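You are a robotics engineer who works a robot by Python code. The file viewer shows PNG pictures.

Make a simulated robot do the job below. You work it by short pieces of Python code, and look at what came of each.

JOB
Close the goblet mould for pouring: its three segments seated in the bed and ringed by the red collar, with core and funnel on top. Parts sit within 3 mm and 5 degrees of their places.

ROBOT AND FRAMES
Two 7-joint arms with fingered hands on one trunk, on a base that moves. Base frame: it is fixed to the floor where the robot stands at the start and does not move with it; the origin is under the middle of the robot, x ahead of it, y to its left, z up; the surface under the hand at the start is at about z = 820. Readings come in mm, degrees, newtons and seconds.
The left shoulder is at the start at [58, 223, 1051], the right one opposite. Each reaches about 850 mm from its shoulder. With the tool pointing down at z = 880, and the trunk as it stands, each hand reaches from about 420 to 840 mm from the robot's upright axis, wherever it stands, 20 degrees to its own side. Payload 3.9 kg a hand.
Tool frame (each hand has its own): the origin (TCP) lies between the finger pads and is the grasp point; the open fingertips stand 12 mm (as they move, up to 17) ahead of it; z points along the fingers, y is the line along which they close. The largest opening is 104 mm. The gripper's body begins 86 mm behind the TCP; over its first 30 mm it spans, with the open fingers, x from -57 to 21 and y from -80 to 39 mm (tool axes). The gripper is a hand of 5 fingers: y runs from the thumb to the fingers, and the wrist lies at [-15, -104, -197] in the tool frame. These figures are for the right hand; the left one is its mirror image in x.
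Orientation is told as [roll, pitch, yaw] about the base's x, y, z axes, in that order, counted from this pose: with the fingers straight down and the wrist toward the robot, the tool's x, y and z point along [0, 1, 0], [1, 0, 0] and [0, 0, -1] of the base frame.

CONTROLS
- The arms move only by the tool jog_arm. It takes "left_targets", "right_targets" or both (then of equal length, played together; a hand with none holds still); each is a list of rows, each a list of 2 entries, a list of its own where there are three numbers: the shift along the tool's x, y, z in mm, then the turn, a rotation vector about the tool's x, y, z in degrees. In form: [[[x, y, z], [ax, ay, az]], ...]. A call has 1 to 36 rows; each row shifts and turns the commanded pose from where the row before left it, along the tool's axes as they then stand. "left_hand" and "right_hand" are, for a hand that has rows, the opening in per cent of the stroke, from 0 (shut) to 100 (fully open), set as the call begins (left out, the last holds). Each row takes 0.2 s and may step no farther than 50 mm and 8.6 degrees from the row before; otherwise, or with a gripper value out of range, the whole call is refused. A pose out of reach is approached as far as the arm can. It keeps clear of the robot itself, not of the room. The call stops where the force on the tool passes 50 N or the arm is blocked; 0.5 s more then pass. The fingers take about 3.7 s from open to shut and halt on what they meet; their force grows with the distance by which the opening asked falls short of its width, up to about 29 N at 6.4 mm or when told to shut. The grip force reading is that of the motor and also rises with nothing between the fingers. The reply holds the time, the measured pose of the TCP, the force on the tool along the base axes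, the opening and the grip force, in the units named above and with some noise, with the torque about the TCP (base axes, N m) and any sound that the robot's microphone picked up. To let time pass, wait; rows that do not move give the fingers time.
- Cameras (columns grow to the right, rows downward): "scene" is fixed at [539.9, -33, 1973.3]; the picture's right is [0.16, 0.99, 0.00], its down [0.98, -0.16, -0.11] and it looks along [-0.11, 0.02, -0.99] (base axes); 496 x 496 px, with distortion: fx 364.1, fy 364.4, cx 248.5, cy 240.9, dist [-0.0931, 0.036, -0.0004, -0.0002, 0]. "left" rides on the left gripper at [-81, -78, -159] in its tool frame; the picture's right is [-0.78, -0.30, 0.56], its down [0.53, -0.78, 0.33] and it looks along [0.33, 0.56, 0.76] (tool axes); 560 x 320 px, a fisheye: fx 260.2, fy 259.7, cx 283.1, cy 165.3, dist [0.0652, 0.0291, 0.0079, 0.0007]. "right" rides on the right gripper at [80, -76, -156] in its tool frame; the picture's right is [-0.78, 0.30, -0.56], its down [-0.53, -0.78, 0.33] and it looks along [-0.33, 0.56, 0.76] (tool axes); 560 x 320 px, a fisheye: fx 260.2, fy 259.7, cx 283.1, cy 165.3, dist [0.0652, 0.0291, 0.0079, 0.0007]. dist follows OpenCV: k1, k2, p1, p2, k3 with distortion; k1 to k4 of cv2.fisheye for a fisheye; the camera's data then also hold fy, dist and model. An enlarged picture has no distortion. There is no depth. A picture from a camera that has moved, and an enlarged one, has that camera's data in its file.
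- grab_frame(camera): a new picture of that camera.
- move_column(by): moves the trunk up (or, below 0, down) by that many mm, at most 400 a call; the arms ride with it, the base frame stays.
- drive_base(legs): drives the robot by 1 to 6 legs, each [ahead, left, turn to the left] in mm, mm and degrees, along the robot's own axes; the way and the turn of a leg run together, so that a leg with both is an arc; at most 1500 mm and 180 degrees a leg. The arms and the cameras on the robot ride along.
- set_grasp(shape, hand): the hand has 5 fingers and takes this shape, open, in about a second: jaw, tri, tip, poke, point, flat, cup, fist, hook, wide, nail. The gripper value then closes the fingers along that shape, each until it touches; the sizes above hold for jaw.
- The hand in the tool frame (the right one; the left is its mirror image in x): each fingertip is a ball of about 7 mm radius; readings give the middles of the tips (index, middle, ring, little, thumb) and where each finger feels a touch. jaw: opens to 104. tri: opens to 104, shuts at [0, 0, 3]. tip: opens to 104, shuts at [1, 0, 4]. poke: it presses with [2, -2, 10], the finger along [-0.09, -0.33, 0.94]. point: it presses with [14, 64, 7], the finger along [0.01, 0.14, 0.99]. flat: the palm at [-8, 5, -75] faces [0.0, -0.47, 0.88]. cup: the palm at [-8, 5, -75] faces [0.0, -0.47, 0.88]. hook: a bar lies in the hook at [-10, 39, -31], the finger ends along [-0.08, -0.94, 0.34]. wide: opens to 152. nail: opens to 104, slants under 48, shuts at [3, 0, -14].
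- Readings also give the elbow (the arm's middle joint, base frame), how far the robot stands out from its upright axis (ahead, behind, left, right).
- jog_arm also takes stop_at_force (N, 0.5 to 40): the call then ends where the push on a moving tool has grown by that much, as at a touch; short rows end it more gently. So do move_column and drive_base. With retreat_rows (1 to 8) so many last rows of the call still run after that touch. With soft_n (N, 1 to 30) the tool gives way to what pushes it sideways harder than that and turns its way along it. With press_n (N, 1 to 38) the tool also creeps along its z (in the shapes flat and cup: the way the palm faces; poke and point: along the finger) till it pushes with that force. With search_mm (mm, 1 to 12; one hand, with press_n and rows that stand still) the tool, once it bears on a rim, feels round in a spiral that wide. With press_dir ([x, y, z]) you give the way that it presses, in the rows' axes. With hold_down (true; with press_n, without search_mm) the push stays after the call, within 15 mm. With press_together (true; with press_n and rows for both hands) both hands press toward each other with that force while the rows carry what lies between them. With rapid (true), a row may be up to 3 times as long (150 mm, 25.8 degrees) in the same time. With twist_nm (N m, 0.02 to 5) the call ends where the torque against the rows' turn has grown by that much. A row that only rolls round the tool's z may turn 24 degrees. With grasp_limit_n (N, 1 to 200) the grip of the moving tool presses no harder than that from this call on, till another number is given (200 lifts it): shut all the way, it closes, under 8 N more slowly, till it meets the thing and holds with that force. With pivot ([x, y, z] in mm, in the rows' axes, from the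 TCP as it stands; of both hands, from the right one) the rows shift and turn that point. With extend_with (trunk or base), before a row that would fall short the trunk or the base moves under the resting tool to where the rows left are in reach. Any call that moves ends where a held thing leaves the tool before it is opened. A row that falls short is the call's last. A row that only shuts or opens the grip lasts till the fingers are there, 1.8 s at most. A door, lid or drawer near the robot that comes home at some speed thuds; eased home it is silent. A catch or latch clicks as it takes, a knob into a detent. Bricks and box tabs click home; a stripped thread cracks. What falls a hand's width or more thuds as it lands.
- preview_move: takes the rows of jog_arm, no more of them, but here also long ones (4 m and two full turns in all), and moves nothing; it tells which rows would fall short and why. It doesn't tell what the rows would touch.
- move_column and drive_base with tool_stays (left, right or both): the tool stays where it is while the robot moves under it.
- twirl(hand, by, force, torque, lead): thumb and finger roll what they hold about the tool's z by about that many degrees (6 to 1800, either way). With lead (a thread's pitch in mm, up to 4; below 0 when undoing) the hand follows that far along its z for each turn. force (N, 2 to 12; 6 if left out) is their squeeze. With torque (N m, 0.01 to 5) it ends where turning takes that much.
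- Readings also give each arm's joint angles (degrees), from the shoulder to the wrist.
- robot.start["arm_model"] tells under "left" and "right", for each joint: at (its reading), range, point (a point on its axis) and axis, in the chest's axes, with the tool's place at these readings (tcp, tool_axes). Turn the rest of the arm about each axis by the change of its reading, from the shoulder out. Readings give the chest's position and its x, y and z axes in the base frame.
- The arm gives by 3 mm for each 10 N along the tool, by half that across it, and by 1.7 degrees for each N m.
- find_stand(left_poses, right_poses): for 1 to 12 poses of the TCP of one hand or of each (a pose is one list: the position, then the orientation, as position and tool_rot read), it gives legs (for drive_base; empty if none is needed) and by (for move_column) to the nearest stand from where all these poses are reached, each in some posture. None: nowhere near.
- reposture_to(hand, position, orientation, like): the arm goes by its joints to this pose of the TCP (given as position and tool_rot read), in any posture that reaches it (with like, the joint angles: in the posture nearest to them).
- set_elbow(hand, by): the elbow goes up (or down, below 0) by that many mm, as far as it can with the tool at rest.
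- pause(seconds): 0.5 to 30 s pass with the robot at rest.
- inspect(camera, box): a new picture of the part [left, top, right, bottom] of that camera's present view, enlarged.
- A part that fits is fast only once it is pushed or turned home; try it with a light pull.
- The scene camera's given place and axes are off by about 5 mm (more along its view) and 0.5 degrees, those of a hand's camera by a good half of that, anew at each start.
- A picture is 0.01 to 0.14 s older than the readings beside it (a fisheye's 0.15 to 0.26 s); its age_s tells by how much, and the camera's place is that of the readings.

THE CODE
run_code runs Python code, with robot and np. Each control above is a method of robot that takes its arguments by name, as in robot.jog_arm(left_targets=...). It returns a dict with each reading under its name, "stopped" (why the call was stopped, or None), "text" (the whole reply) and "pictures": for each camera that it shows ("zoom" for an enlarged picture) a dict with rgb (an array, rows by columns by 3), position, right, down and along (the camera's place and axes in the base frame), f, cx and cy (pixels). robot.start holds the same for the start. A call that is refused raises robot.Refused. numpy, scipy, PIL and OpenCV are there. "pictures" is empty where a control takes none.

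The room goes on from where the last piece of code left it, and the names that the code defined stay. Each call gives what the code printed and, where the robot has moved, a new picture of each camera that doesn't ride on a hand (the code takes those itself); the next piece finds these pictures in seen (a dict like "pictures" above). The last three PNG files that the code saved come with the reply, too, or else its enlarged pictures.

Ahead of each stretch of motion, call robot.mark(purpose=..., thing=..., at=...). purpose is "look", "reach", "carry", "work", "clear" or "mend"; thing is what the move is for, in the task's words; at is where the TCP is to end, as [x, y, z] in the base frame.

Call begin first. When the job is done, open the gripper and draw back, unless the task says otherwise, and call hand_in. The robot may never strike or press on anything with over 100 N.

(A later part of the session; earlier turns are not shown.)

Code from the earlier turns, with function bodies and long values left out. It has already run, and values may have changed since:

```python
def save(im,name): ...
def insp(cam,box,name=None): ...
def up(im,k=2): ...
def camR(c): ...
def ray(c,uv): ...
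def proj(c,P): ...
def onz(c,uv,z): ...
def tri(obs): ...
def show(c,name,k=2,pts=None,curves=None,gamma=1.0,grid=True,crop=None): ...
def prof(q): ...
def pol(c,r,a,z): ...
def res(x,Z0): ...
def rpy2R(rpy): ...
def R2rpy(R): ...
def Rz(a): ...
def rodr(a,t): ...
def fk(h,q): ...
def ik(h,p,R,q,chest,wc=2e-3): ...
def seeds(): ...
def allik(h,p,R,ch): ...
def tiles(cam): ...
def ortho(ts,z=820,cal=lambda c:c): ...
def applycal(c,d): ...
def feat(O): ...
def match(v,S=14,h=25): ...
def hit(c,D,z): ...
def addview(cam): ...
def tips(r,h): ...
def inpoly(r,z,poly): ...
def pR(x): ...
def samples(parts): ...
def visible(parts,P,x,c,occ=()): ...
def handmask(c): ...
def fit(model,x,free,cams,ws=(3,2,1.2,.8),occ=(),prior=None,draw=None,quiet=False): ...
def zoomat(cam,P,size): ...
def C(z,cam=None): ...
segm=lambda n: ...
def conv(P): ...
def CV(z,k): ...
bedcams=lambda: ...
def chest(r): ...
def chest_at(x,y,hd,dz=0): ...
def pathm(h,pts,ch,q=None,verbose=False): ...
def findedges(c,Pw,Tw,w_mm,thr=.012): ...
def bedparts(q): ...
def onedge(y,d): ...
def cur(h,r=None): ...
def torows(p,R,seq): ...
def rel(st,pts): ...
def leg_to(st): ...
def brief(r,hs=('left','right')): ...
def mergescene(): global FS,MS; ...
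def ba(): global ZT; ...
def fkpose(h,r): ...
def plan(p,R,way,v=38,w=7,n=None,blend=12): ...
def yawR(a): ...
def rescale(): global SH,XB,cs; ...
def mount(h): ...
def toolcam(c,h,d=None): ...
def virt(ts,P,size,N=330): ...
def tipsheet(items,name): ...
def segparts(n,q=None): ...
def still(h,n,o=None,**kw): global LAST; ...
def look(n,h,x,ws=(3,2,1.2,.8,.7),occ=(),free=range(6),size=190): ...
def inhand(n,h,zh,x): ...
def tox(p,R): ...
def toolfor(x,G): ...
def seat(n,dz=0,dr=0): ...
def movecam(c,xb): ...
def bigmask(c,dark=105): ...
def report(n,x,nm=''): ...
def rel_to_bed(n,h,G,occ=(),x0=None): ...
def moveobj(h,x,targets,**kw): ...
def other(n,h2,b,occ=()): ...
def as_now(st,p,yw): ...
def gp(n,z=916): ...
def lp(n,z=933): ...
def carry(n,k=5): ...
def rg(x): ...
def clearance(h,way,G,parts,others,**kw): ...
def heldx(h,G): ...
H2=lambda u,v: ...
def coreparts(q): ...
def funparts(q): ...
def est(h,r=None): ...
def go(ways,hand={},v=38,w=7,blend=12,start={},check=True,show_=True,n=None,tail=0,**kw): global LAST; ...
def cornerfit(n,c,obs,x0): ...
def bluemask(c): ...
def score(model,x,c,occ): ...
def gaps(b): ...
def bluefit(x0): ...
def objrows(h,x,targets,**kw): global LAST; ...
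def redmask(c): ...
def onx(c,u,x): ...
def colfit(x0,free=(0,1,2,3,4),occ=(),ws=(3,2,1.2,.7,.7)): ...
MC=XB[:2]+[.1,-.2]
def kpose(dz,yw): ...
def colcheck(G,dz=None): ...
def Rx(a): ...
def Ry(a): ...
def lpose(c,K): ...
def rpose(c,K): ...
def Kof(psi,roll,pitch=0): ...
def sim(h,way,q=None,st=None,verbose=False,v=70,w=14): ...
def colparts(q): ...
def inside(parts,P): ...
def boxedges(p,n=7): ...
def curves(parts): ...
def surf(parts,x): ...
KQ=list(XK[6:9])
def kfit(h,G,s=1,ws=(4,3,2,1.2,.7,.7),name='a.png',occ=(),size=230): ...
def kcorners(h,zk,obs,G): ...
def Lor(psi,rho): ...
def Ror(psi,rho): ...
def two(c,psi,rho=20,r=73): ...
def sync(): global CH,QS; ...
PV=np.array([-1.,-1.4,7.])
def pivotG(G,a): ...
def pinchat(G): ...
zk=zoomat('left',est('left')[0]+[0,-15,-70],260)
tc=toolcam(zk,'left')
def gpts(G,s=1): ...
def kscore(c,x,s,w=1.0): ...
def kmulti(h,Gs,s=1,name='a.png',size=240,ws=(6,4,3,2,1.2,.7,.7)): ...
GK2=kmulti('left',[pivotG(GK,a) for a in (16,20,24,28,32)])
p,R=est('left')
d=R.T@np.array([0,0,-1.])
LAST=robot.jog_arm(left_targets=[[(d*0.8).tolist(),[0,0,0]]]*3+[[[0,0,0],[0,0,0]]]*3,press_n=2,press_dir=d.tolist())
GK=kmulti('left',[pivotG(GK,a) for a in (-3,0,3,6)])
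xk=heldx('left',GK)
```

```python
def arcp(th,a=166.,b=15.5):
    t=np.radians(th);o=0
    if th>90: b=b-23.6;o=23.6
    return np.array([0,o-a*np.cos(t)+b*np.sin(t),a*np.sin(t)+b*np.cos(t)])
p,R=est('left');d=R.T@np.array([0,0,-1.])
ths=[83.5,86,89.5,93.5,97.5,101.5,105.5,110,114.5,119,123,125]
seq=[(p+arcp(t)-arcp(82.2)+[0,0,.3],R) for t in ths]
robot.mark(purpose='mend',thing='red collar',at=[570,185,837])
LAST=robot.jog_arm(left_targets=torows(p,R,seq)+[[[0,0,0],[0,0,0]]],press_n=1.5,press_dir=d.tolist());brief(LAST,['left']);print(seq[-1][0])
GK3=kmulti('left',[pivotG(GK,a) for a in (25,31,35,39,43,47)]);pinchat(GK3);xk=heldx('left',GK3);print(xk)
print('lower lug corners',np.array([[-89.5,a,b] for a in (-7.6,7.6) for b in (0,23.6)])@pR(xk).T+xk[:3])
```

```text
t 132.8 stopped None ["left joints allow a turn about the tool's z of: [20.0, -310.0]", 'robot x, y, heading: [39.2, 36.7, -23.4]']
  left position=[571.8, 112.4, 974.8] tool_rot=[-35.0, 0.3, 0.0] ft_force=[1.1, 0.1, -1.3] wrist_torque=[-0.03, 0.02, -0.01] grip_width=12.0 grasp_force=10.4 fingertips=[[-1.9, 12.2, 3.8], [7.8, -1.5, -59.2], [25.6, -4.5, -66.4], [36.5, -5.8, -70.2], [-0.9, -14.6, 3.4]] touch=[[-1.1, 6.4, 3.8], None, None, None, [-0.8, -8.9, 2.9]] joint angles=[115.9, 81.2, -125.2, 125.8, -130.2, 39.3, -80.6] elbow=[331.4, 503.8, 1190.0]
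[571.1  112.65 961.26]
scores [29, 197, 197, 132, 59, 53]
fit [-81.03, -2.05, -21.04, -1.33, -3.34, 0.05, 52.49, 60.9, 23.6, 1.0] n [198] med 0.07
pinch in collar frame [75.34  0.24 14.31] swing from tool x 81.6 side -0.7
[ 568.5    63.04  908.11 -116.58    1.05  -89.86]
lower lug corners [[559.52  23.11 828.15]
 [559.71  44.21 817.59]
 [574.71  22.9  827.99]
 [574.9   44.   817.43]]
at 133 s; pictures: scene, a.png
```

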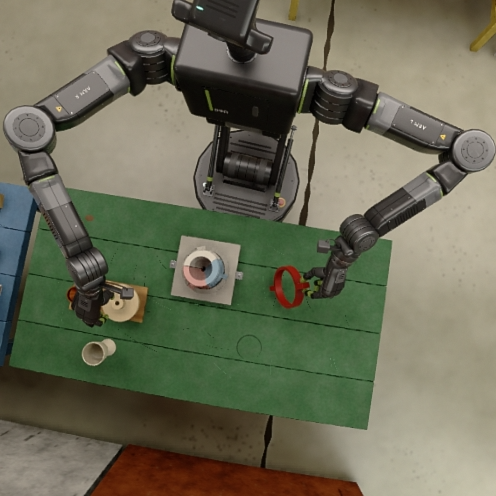

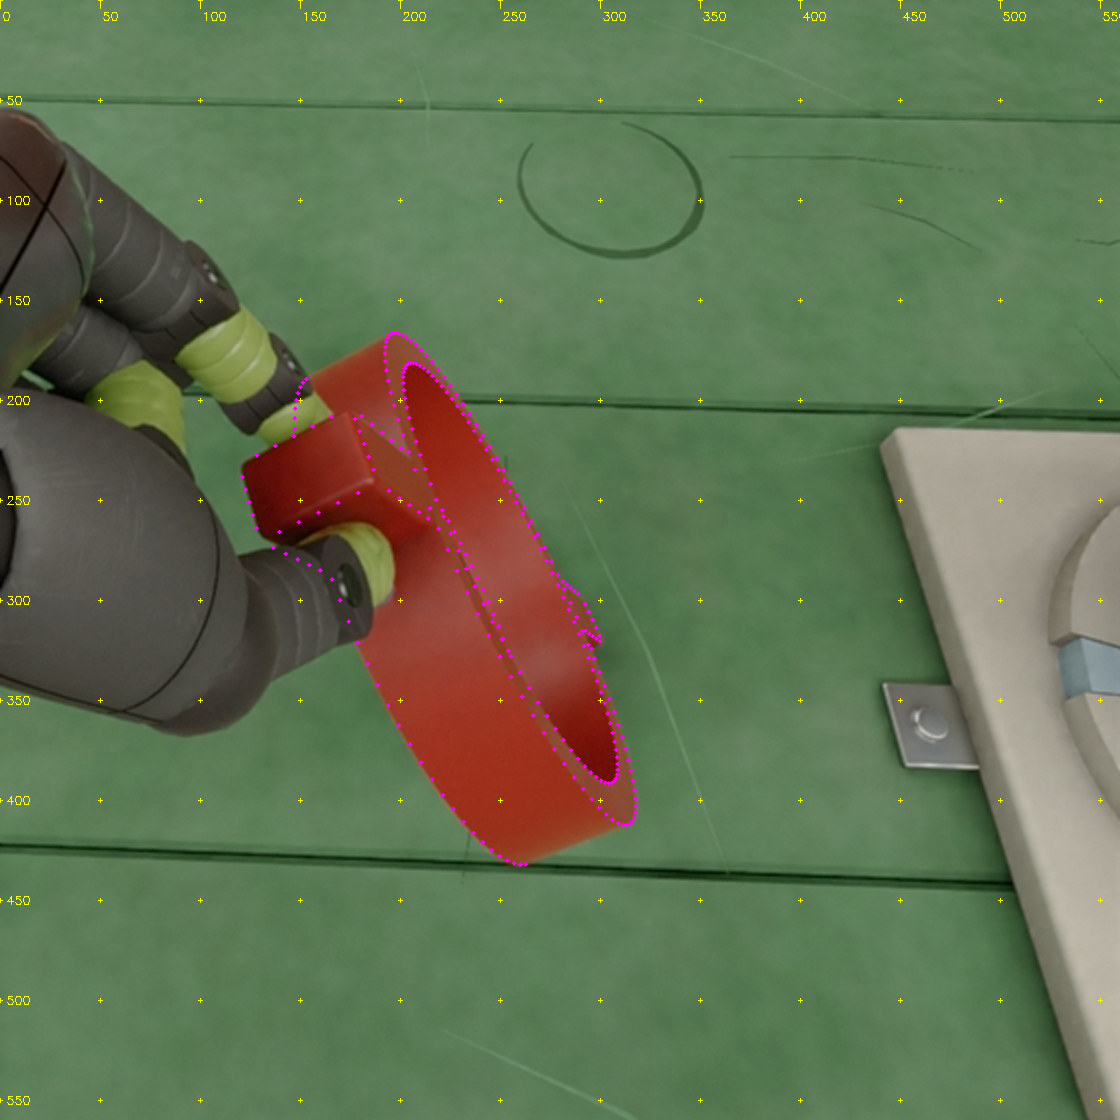

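```python
GK=GK3;sync()
for cy in (90,110,133):
    c=np.array([568,cy,837.]);L_,R_=two(c,0)
    wr=[(R_[0]+[0,-60,150],Ror(-10,10)),(R_[0]+[0,0,40],R_[1]),R_]
    m1,q=sim('right',wr)
    c2=np.r_[MC,975];w2=[two(c+[0,0,120],0),two(c2,-20),two(c2-[0,0,68],-20)]
    m2,q2=sim('right',[a[1] for a in w2],q=q,st=R_)
    m3,q3=sim('left',[L_]+[a[0] for a in w2])
    print(cy,m1,q.round(0),m2,q2.round(0),m3,q3.round(0))
sim('right',wr,verbose=True)
```

```text
90 24 [  76.    1.  -98.   73. -130.   43. -108.] 24 [  79.   46.  -91.  114. -135.   55.  -96.] 16 [  85.   41.  -99.  116. -140.   61.  -79.]
110 21 [  76.   -2.  -98.   72. -131.   44. -106.] 21 [  79.   46.  -91.  114. -135.   55.  -96.] 16 [  85.   41.  -99.  116. -140.   61.  -79.]
133 18 [  75.   -5.  -97.   70. -132.   45. -105.] 18 [  79.   46.  -91.  114. -135.   55.  -96.] 15 [  85.   41.  -99.  116. -140.   61.  -79.]
[ 540. -409.  985.] [ 105.   35. -110.   80. -110.   59. -116.] 0.0 el [ 155. -441. 1231.] wr [ 444. -366. 1182.]
[ 543. -355.  985.] [  98.   34.  -99.   84. -116.   66. -114.] 0.0 el [ 165. -438. 1205.] wr [ 444. -321. 1182.]
[ 548. -291.  985.] [  99.   29.  -99.   88. -117.   66. -109.] 0.0 el [ 185. -422. 1209.] wr [ 445. -268. 1182.]
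[ 552. -227.  986.] [  99.   24.  -99.   89. -117.   66. -105.] 0.0 el [ 207. -400. 1213.] wr [ 446. -216. 1182.]
[ 557. -163.  986.] [  99.   17.  -99.   89. -117.   66. -102.] 0.0 el [ 231. -372. 1214.] wr [ 448. -163. 1181.]
[561. -99. 986.] [  99.   10.  -98.   87. -117.   66.  -99.] 0.0 el [ 253. -338. 1212.] wr [ 451. -111. 1180.]
[566. -35. 987.] [  98.    3.  -96.   83. -118.   66.  -99.] 0.0 el [ 273. -300. 1205.] wr [ 455.  -58. 1179.]
[568.  14. 961.] [  93.   -2.  -95.   80. -122.   62. -100.] 0.0 el [ 283. -275. 1177.] wr [ 458.  -28. 1151.]
[568.  45. 905.] [  84.   -3.  -96.   76. -127.   53. -103.] 0.0 el [ 282. -266. 1128.] wr [ 461.  -24. 1088.]
[568.  60. 855.] [  77.   -5.  -97.   71. -130.   47. -105.] 0.0 el [ 277. -254. 1090.] wr [ 464.  -21. 1035.]
[568.  60. 837.] [  75.   -5.  -97.   70. -132.   45. -105.] 0.0 el [ 275. -251. 1080.] wr [ 464.  -21. 1017.]
at 133 s; pictures: none, as the robot has not moved
```

```python
p,R=est('left');P0=p+R@PV
way=[]
for th in (123,130,137,144,150):
    Rr=Lor(0,35-15*(th-116.6)/(165-116.6));Pp=P0+arcp(th,164.8,14.3)-arcp(116.6,164.8,14.3)+np.array([0,1,1.])*min(2.5,(th-116.6)/5)
    way.append((Pp-Rr@PV,Rr))
yE=Pp[1]+2
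Rr=Lor(0,20)
way+= [(np.array([P0[0],yE,868])-Rr@PV,Rr),(np.array([P0[0],yE,817.3+9.3+3])-Rr@PV,Rr)]
print([w[0] for w in way])
robot.mark(purpose='mend',thing='red collar',at=way[-1][0].tolist())
go({'left':way},v=15,blend=5,tail=2)
GK3=kmulti('left',[pivotG(GK,a) for a in (74,77,80)]);pinchat(GK3);xk=heldx('left',GK3);print(xk)
print('lug corners',np.array([[r,a,23.6] for a in (-7.6,7.6) for r in (-89.5,89.5)])@pR(xk).T+xk[:3])
```

```text
[array([571.77, 129.98, 968.01]), array([571.77, 147.85, 958.35]), array([571.77, 163.01, 945.48]), array([571.77, 176.47, 930.83]), array([571.77, 186.49, 917.03]), array([571.77, 188.  , 874.24]), array([571.77, 188.  , 835.84])]
t 136.1 stopped None ["left joints allow a turn about the tool's z of: [30.0, -310.0]", 'robot x, y, heading: [39.2, 36.7, -23.4]']
  left position=[570.9, 188.5, 834.5] tool_rot=[-20.3, 0.1, -0.3] ft_force=[0.6, -0.4, -1.3] mean force=[0.14, -0.56, -0.77] wrist_torque=[0.01, 0.02, -0.01] grip_width=12.0 grasp_force=9.4 fingertips=[[-1.9, 12.2, 3.8], [7.8, -1.5, -59.2], [25.6, -4.5, -66.4], [36.5, -5.8, -70.2], [-0.1, -14.0, 2.3]] touch=[[-0.4, 6.1, 4.5], None, None, None, [0.4, -8.7, 3.4]] joint angles=[93.0, 80.7, -123.4, 118.1, -152.2, 36.6, -77.1] elbow=[338.5, 499.6, 1167.1]
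scores [307, 307, 307]
fit [-77.78, -0.89, -12.47, 0.75, -3.68, -0.54, 52.49, 60.9, 23.6, 1.0] n [307] med 0.08
pinch in collar frame [74.99  0.41 13.65] swing from tool x 159.3 side -0.2
[ 568.16  110.71  841.66 -143.17 -107.81  -15.56]
lug corners [[559.62  21.54 817.16]
 [561.12 200.52 819.08]
 [574.82  21.41 817.04]
 [576.32 200.4  818.96]]
at 136 s; pictures: scene, a.png
```

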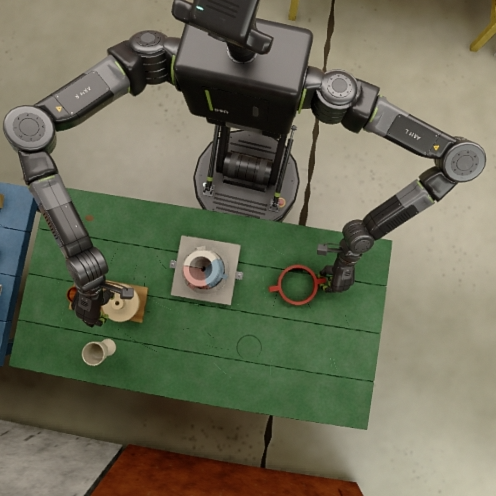

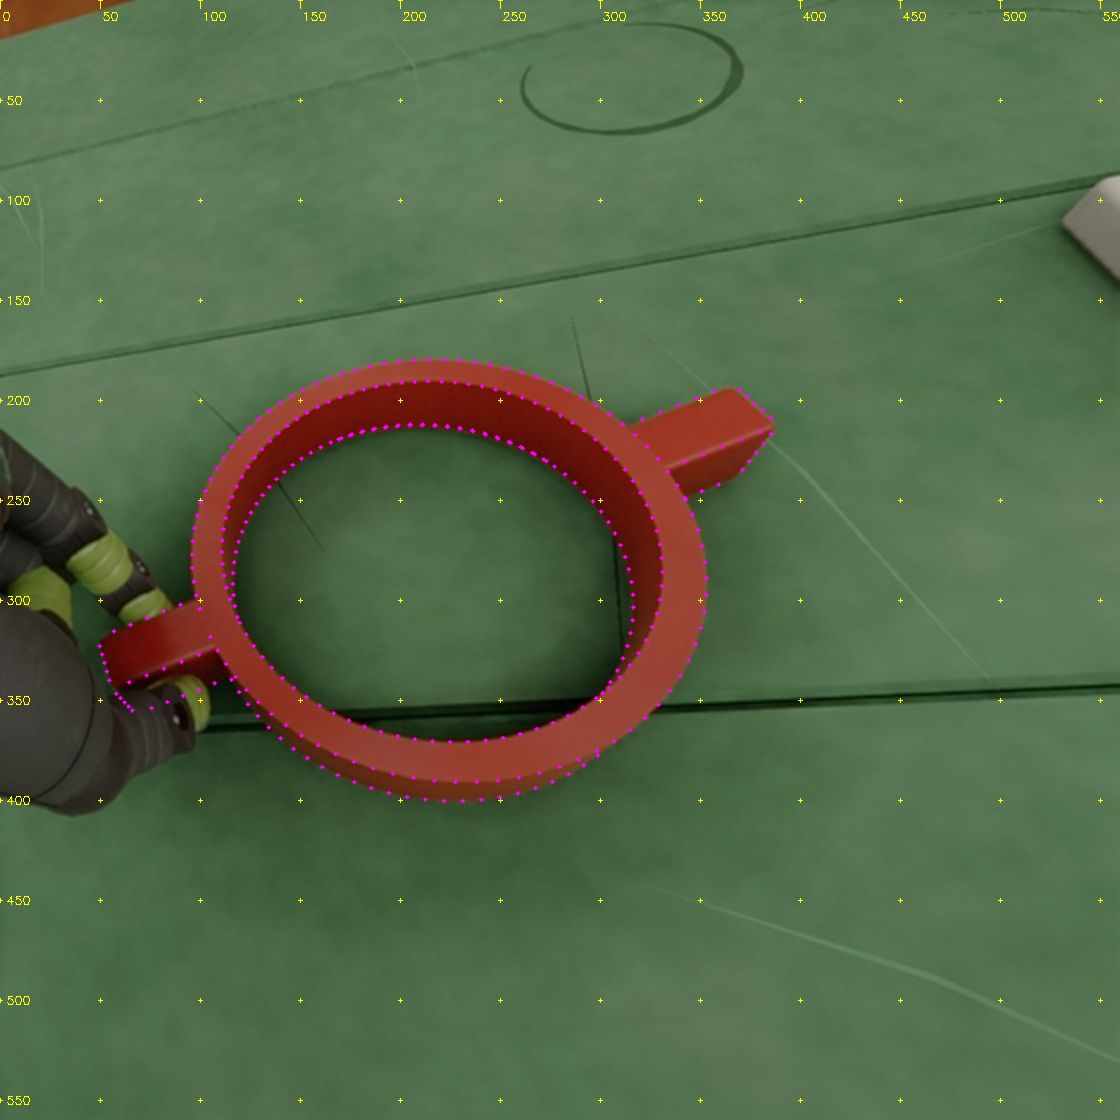

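```python
GL=(GK3[0]+GK3[1]@[0,0,23.6],GK3[1]@np.diag([1.,-1,-1]))
XK3=heldx('left',GL);print(XK3)
PVR=np.array([1.,-1.4,7.])
Rr=Ror(XK3[5]-90,20);pin=XK3[:3]+pR(XK3)@[-75,0,11]
tgR=pin-Rr@PVR+[1,0,0]
robot.mark(purpose='reach',thing='red collar',at=tgR.tolist())
LAST=robot.set_grasp(shape='tip',hand='right')
go({'right':[(np.array([562,-90,992.]),Ror(-10,12)),(np.array([567,15,945.]),Rr),(tgR+[0,-2,38],Rr)]},hand={'right':34},v=42,blend=20,tail=2)
def Gfrom(h,x):
    z=robot.grab_frame(camera=h)['pictures'][h];c=C(z,h);tc=toolcam(z,h);Rw=camR(c)@camR(tc).T
    return (Rw.T@(x[:3]-c['position'])+tc['position'],Rw.T@pR(x))
GR0=Gfrom('right',XK3)
GR=kmulti('right',[GR0],-1);print('pinch pt in tool',GR[0]+GR[1]@[-75,0,11],GR0[0]+GR0[1]@[-75,0,11],GR[1]*57.3,heldx('right',GR))
zz=zoomat('right',est('right')[0],110);tc=toolcam(zz,'right');ft=np.array(LAST['right_fingertips'])[[0,4]]
def ballc(c,P,r=7):
    d=P-c['position'];d/=np.linalg.norm(d);a=np.cross(d,[0.3,0.2,1]);a/=np.linalg.norm(a);b=np.cross(d,a);t=np.linspace(0,2*np.pi,40)[:,None];return P+r*(a*np.cos(t)+b*np.sin(t))
show(tc,'b.png',gamma=.7,curves=[ballc(tc,f+[0,0,4]) for f in ft])
```

```text
[567.97 110.97 818.06   0.62   0.47  89.52]
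t 140.5 stopped None ["right joints allow a turn about the tool's z of: [60.0, -20.0]", 'robot x, y, heading: [39.2, 36.7, -23.4]']
  right position=[568.7, 32.4, 872.0] tool_rot=[20.2, 0.0, -0.4] ft_force=[0.2, 0.3, 0.2] mean force=[-0.01, -0.08, 0.17] wrist_torque=[0.01, -0.01, -0.02] grip_width=34.7 grasp_force=0.1 fingertips=[[0.1, 24.9, 4.4], [-8.3, -4.1, -47.9], [-25.1, -6.8, -55.0], [-35.7, -8.6, -61.5], [-0.1, -25.0, 3.6]] joint angles=[87.6, -2.1, -107.4, 75.5, -122.4, 39.6, -98.4] elbow=[280.8, -276.8, 1144.5]
scores [278]
fit [81.04, 0.37, -55.75, -0.44, 0.05, -0.25, 52.49, 60.9, 23.6, -1.0] n [278] med 0.07
pinch pt in tool [-9.33 -1.21 44.11] [-12.55  -1.35  43.34] [[ 53.95   0.31  19.31]
 [  0.29 -57.3    0.11]
 [ 19.31  -0.01 -53.95]] [568.54 114.24 818.39   0.57   0.02  89.27]
at 141 s; pictures: scene, a.png, b.png
```

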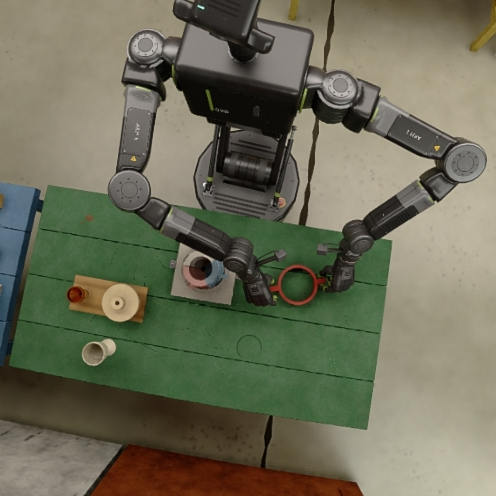

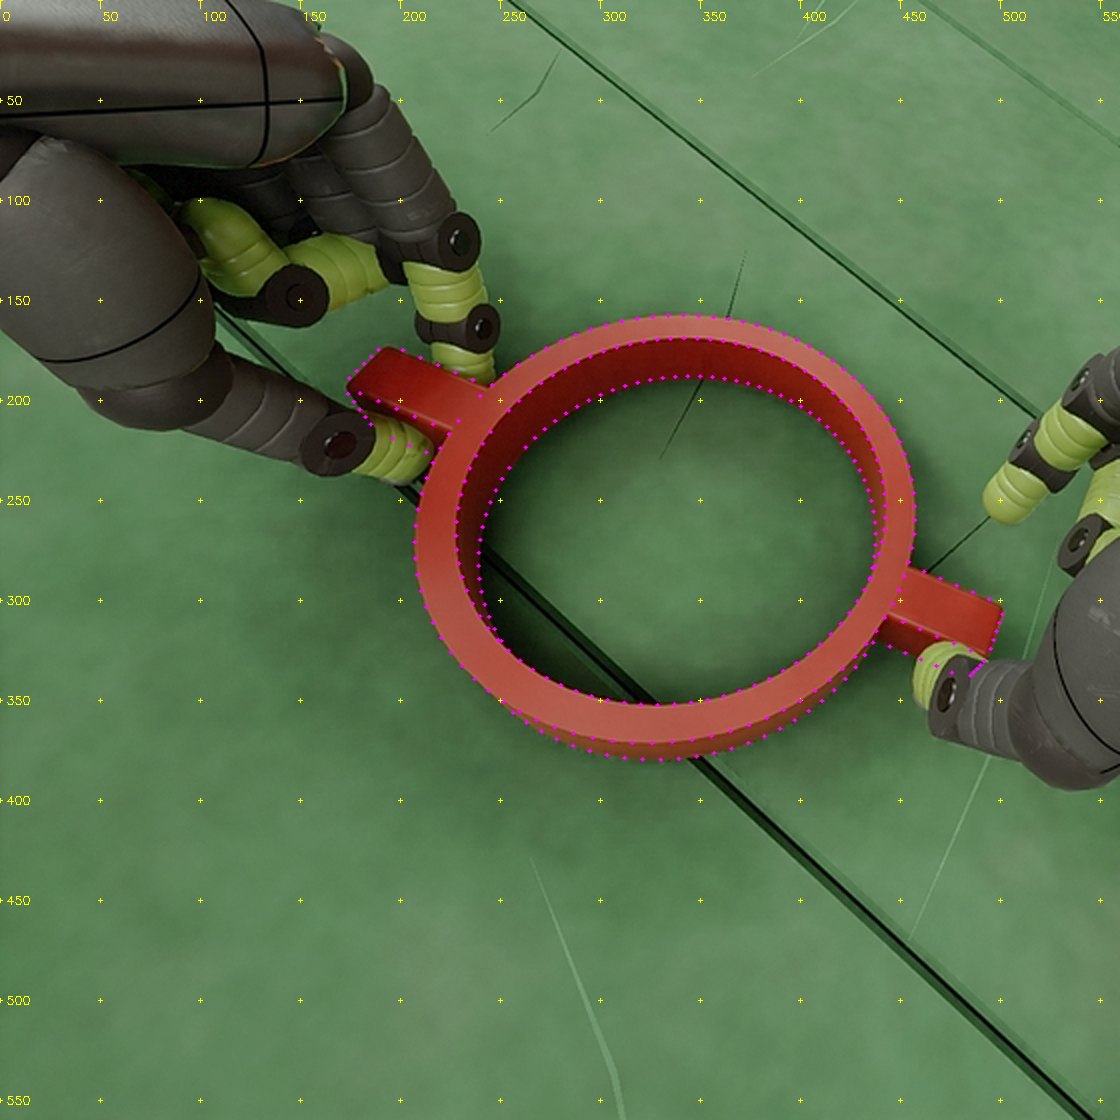

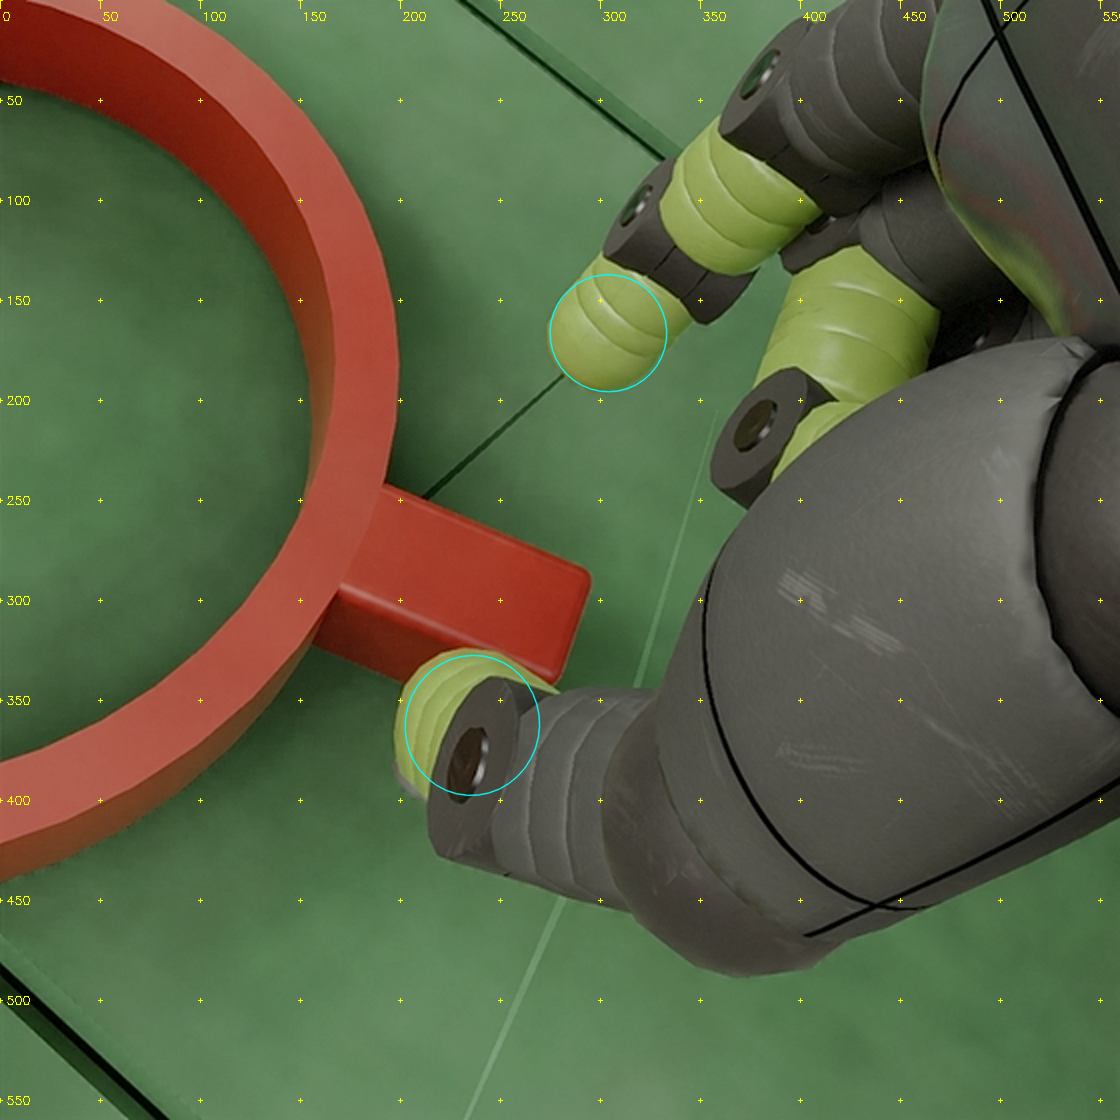

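```python
p,R=est('right');PVR=np.array([.8,-.8,7.5])
tg=p+R@(GR[0]+GR[1]@[-75,0,10.5]-PVR);print(tg)
go({'right':[(tg,R)]},v=14,stop_at_force=6)
if not LAST['stopped']:
    still('right',4,0,grasp_limit_n=10)
brief(LAST,['left'])
GR=kmulti('right',[(GR[0]-R.T@(est('right')[0]-p),GR[1])],-1);print('right pinch',GR[1].T@(PVR-GR[0]),heldx('right',GR))
GL=kmulti('left',[GL],-1,name='b.png');print('left pinch',GL[1].T@(PV-GL[0]),heldx('left',GL))
```

```text
[568.31  35.54 833.64]
t 142.7 stopped None ["right joints allow a turn about the tool's z of: [60.0, -20.0]", 'robot x, y, heading: [39.2, 36.7, -23.4]']
  right position=[569.9, 35.1, 833.2] tool_rot=[20.2, 0.0, -0.4] ft_force=[-0.3, 0.0, 0.0] wrist_torque=[0.02, 0.03, 0.01] grip_width=34.7 grasp_force=0.0 fingertips=[[0.1, 24.9, 4.4], [-8.3, -4.1, -47.9], [-25.1, -6.8, -55.0], [-35.7, -8.6, -61.5], [-0.1, -25.0, 3.6]] joint angles=[77.7, -2.0, -100.7, 71.9, -129.8, 42.1, -103.6] elbow=[274.8, -273.1, 1088.9]
t 145.1 stopped None ["right joints allow a turn about the tool's z of: [60.0, -20.0]", 'robot x, y, heading: [39.2, 36.7, -23.4]']
  right position=[569.8, 35.5, 832.7] tool_rot=[20.2, 0.0, -0.4] ft_force=[0.3, -0.2, -0.4] mean force=[-0.11, -0.01, -0.09] wrist_torque=[0.01, -0.04, 0.01] grip_width=11.1 grasp_force=9.7 fingertips=[[1.0, 12.0, 3.7], [-8.6, -3.7, -57.2], [-25.1, -6.3, -64.0], [-35.4, -6.6, -68.5], [0.2, -14.4, 2.8]] touch=[[1.5, 6.2, 3.5], None, None, None, [-0.7, -8.6, 2.9]] joint angles=[77.7, -2.1, -100.7, 71.9, -129.9, 42.0, -103.5] elbow=[274.8, -273.1, 1088.9]
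t 145.1 stopped None ["right joints allow a turn about the tool's z of: [60.0, -20.0]", 'robot x, y, heading: [39.2, 36.7, -23.4]']
  left position=[571.1, 188.3, 835.0] tool_rot=[-20.3, 0.1, -0.3] ft_force=[-0.9, -0.3, -1.1] mean force=[-0.08, -0.07, -0.78] wrist_torque=[-0.02, -0.04, -0.02] grip_width=12.7 grasp_force=10.0 fingertips=[[-1.2, 12.3, 3.7], [7.8, -1.5, -59.2], [25.6, -4.5, -66.4], [36.5, -5.8, -70.2], [-1.7, -13.4, 2.3]] touch=[[-1.4, 6.9, 3.2], None, None, None, [-0.5, -9.0, 3.1]] joint angles=[92.9, 80.4, -123.4, 118.2, -152.5, 36.9, -76.8] elbow=[338.6, 500.6, 1166.4]
scores [272]
fit [78.27, 1.29, -17.15, 1.02, 0.4, -0.13, 52.49, 60.9, 23.6, -1.0] n [272] med 0.15
right pinch [-75.06  -0.47   9.84] [568.01 113.57 817.26   0.05   1.12  89.19]
scores [284]
fit [-78.61, 1.73, -16.12, 0.6, -0.21, 0.04, 52.49, 60.9, 23.6, -1.0] n [284] med 0.07
left pinch [75.23 -0.33  9.64] [568.12 110.56 818.64   0.85   1.02  89.54]
at 145 s; pictures: scene, a.png, b.png
```

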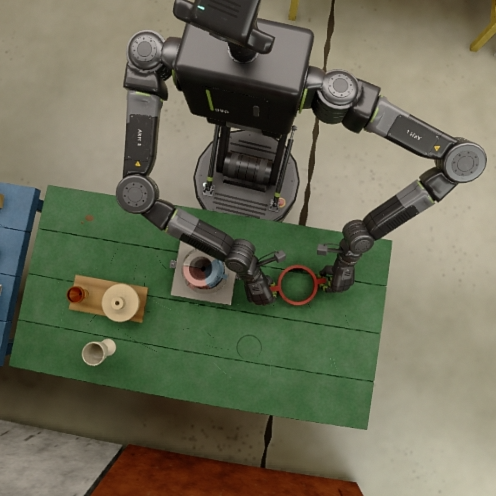

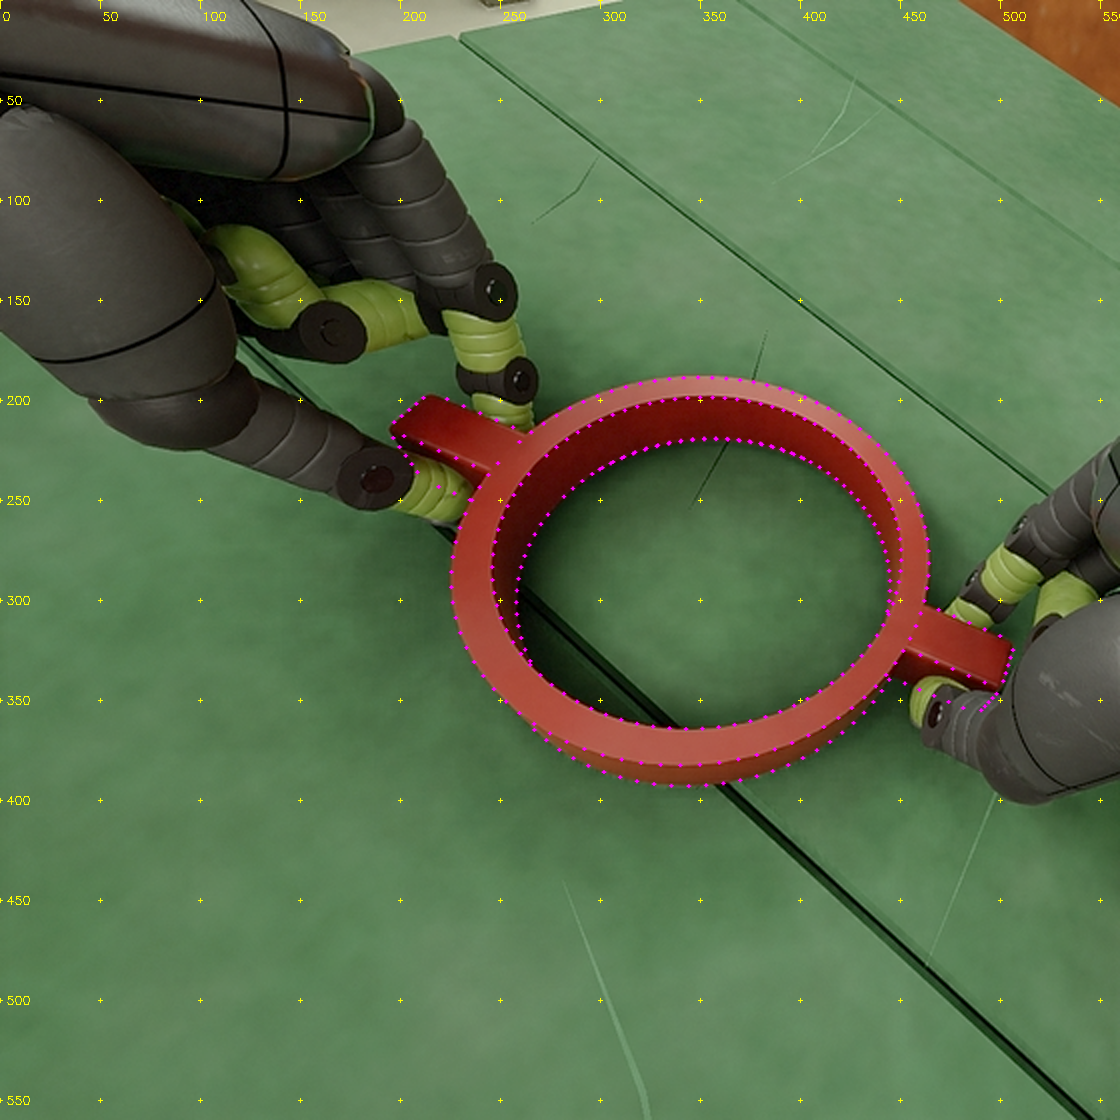

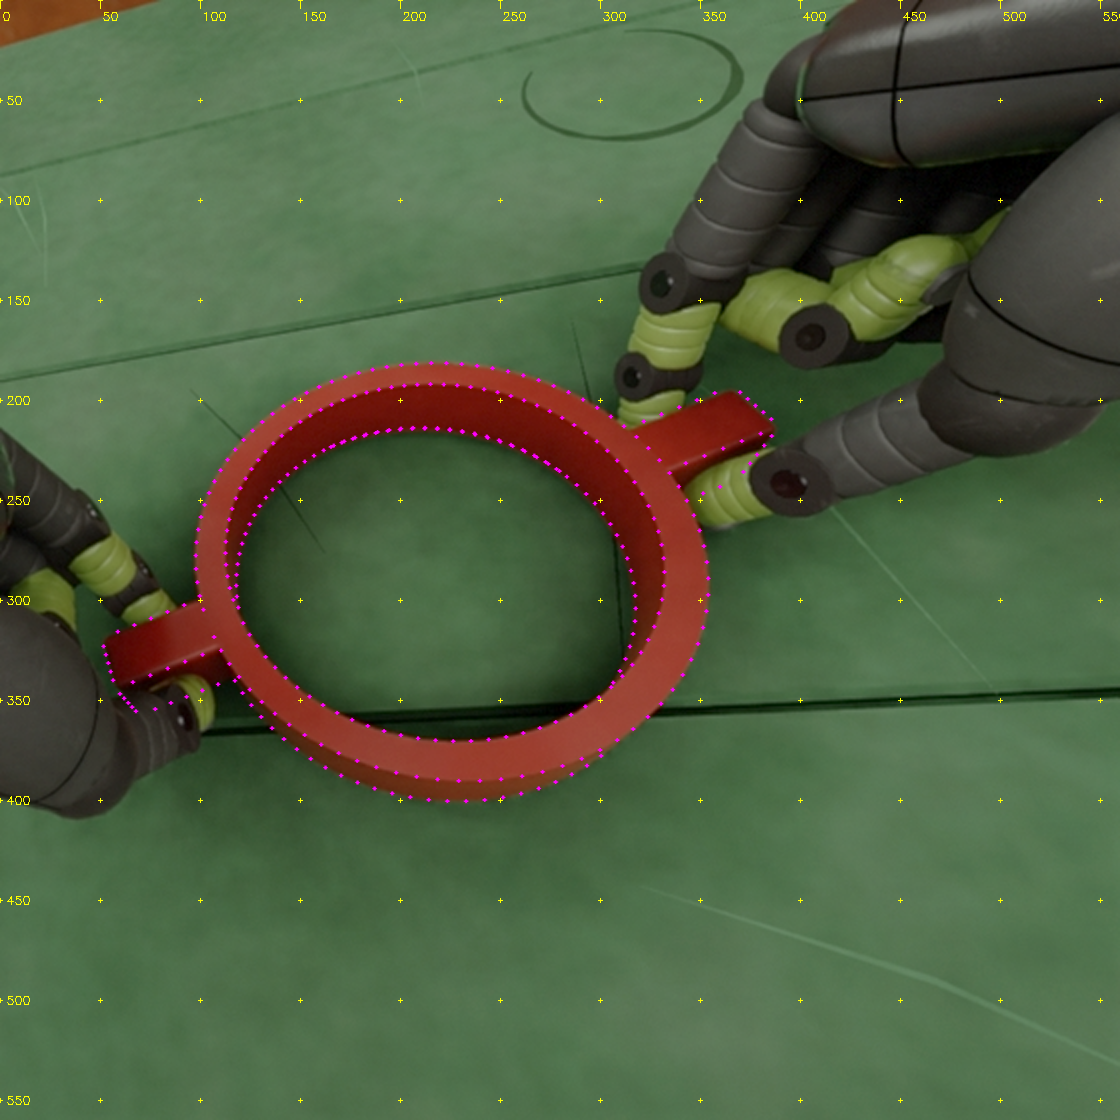

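```python
def bothrows(x,targets,v=18,w=4,blend=15,n=None,seq=None):
    seq=seq or plan(x[:3],pR(x),[(np.array(t[:3],float),pR(t)) for t in targets],v,w,n,blend);a={};ways={}
    for h in ('left','right'):
        p,R=est(h);Gx=(R.T@(x[:3]-p),R.T@pR(x))
        ways[h]=[(q-Q@Gx[1].T@Gx[0],Q@Gx[1].T) for q,Q in seq];a[h+'_targets']=torows(p,R,ways[h])
    return a,ways
def both(x,targets,v=18,w=4,blend=15,n=None,tail=0,seq=None,**kw):
    global LAST
    a,_=bothrows(x,targets,v,w,blend,n,seq)
    for k in a: a[k]=a[k]+[[[0,0,0],[0,0,0]]]*tail
    t=robot.preview_move(**a)['text']
    if not t.startswith('every row'): print(t);raise Exception('preview')
    LAST=robot.jog_arm(**a,**kw);brief(LAST);return LAST
sync();x0=np.array([568.1,112,818,.45,1.0,89.4])
for psi in (0,-10,-20):
    tg=[[564,100,920,0,0,89.4],[550,45,968,0,0,89.4+psi*.2],[*MC,968,0,0,90+psi],[*MC,955,0,0,90+psi]]
    a,ways=bothrows(x0,tg+[[*MC,887,0,0,90+psi]],v=24)
    print(psi,len(a['left_targets']),[sim(h,ways[h]) for h in ways],robot.preview_move(**a)['text'])
```

```text
0 22 [(12, array([  96.78,   30.49, -114.39,  122.42, -142.77,   75.98,  -43.27])), (22, array([  85.01,   44.33,  -97.56,  100.29, -108.23,   37.22, -133.61]))] every row is in reach
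left fingertips at the last pose, as now bent (base frame): [[490.0, -88.0, 900.0], [474.0, -58.0, 955.0], [472.0, -39.0, 956.0], [470.0, -27.0, 955.0], [464.0, -87.0, 901.0]]
right fingertips at the last pose, as now bent (base frame): [[487.0, -236.0, 901.0], [472.0, -265.0, 955.0], [469.0, -283.0, 956.0], [469.0, -295.0, 957.0], [462.0, -237.0, 901.0]]
-10 22 [(14, array([  91.58,   36.91, -108.24,  120.36, -144.51,   67.67,  -59.59])), (22, array([  78.11,   46.48,  -89.57,  107.69, -124.89,   46.39, -114.75]))] every row is in reach
left fingertips at the last pose, as now bent (base frame): [[503.0, -91.0, 899.0], [493.0, -59.0, 955.0], [494.0, -40.0, 956.0], [494.0, -28.0, 955.0], [477.0, -86.0, 901.0]]
right fingertips at the last pose, as now bent (base frame): [[474.0, -237.0, 901.0], [454.0, -263.0, 955.0], [448.0, -281.0, 956.0], [446.0, -293.0, 957.0], [449.0, -234.0, 901.0]]
-20 22 [(15, array([  84.11,   41.32,  -98.69,  116.57, -141.76,   60.07,  -78.72])), (22, array([  77.31,   46.82,  -89.93,  114.02, -136.15,   54.47,  -96.84]))] every row is in reach
left fingertips at the last pose, as now bent (base frame): [[514.0, -97.0, 899.0], [510.0, -63.0, 955.0], [515.0, -45.0, 956.0], [517.0, -33.0, 955.0], [490.0, -88.0, 901.0]]
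right fingertips at the last pose, as now bent (base frame): [[461.0, -236.0, 901.0], [437.0, -258.0, 955.0], [428.0, -274.0, 956.0], [424.0, -286.0, 957.0], [437.0, -229.0, 901.0]]
at 145 s; pictures: scene
```

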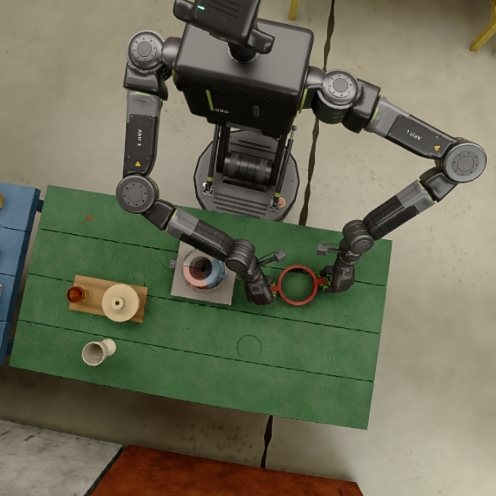

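```python
robot.mark(purpose='carry',thing='red collar',at=[490,-88,903])
x1=np.array([556,62,966,0,0,88.])
both(x0,[[565,103,915,0,0,89.4],x1],v=18,tail=2)
def pinches():
    global GR,GL
    GR=kmulti('right',[GR],-1,ws=(4,3,2,1.2,.7,.7));xr=heldx('right',GR);print('right pinch',GR[1].T@(PVR-GR[0]),xr)
    GL=kmulti('left',[GL],-1,name='b.png',ws=(4,3,2,1.2,.7,.7));xl=heldx('left',GL);print('left pinch',GL[1].T@(PV-GL[0]),xl);return xl,xr
xl,xr=pinches()
```

```text
t 147.8 stopped None ["left joints allow a turn about the tool's z of: [40.0, -300.0]", "right joints allow a turn about the tool's z of: [90.0, -40.0]", 'robot x, y, heading: [39.2, 36.7, -23.4]']
  left position=[560.5, 138.3, 982.5] tool_rot=[-20.6, -0.8, -1.7] ft_force=[-0.7, -0.5, -1.5] mean force=[-0.47, -0.5, -1.04] wrist_torque=[-0.06, 0.04, 0.02] grip_width=12.7 grasp_force=10.8 fingertips=[[-1.2, 12.3, 3.7], [7.8, -1.5, -59.2], [25.6, -4.5, -66.4], [36.5, -5.8, -70.2], [-1.7, -13.4, 2.3]] touch=[[-1.0, 7.1, 4.3], None, None, None, [-0.9, -8.6, 2.8]] joint angles=[107.1, 81.0, -109.5, 129.0, -125.5, 57.0, -92.2] elbow=[335.5, 501.2, 1185.4]
  right position=[554.4, -13.6, 982.8] tool_rot=[19.4, -0.9, -1.8] ft_force=[-0.5, 0.9, -1.2] mean force=[-0.15, 0.62, -1.51] wrist_torque=[0.03, 0.0, -0.03] grip_width=11.1 grasp_force=9.9 fingertips=[[1.0, 12.0, 3.7], [-7.8, -1.9, -58.8], [-25.4, -4.4, -65.8], [-36.8, -4.0, -71.5], [-1.2, -13.7, 1.8]] touch=[[1.1, 7.4, 4.2], None, None, None, [0.0, -9.0, 3.6]] joint angles=[89.6, 8.9, -89.3, 88.2, -119.4, 56.7, -107.6] elbow=[256.7, -333.4, 1162.8]
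scores [281]
fit [78.44, 1.05, -17.0, 1.14, 0.12, -0.11, 52.49, 60.9, 23.6, -1.0] n [281] med 0.16
right pinch [-75.14  -0.3   10.06] [556.91  63.14 966.69  -0.77   1.29  87.75]
scores [298]
fit [-78.7, 2.06, -15.7, 1.12, 0.49, -0.37, 52.49, 60.9, 23.6, -1.0] n [298] med 0.14
left pinch [75.19 -0.09 10.16] [556.08  61.38 966.71  -0.13   1.18  87.79]
at 148 s; pictures: scene, a.png, b.png
```

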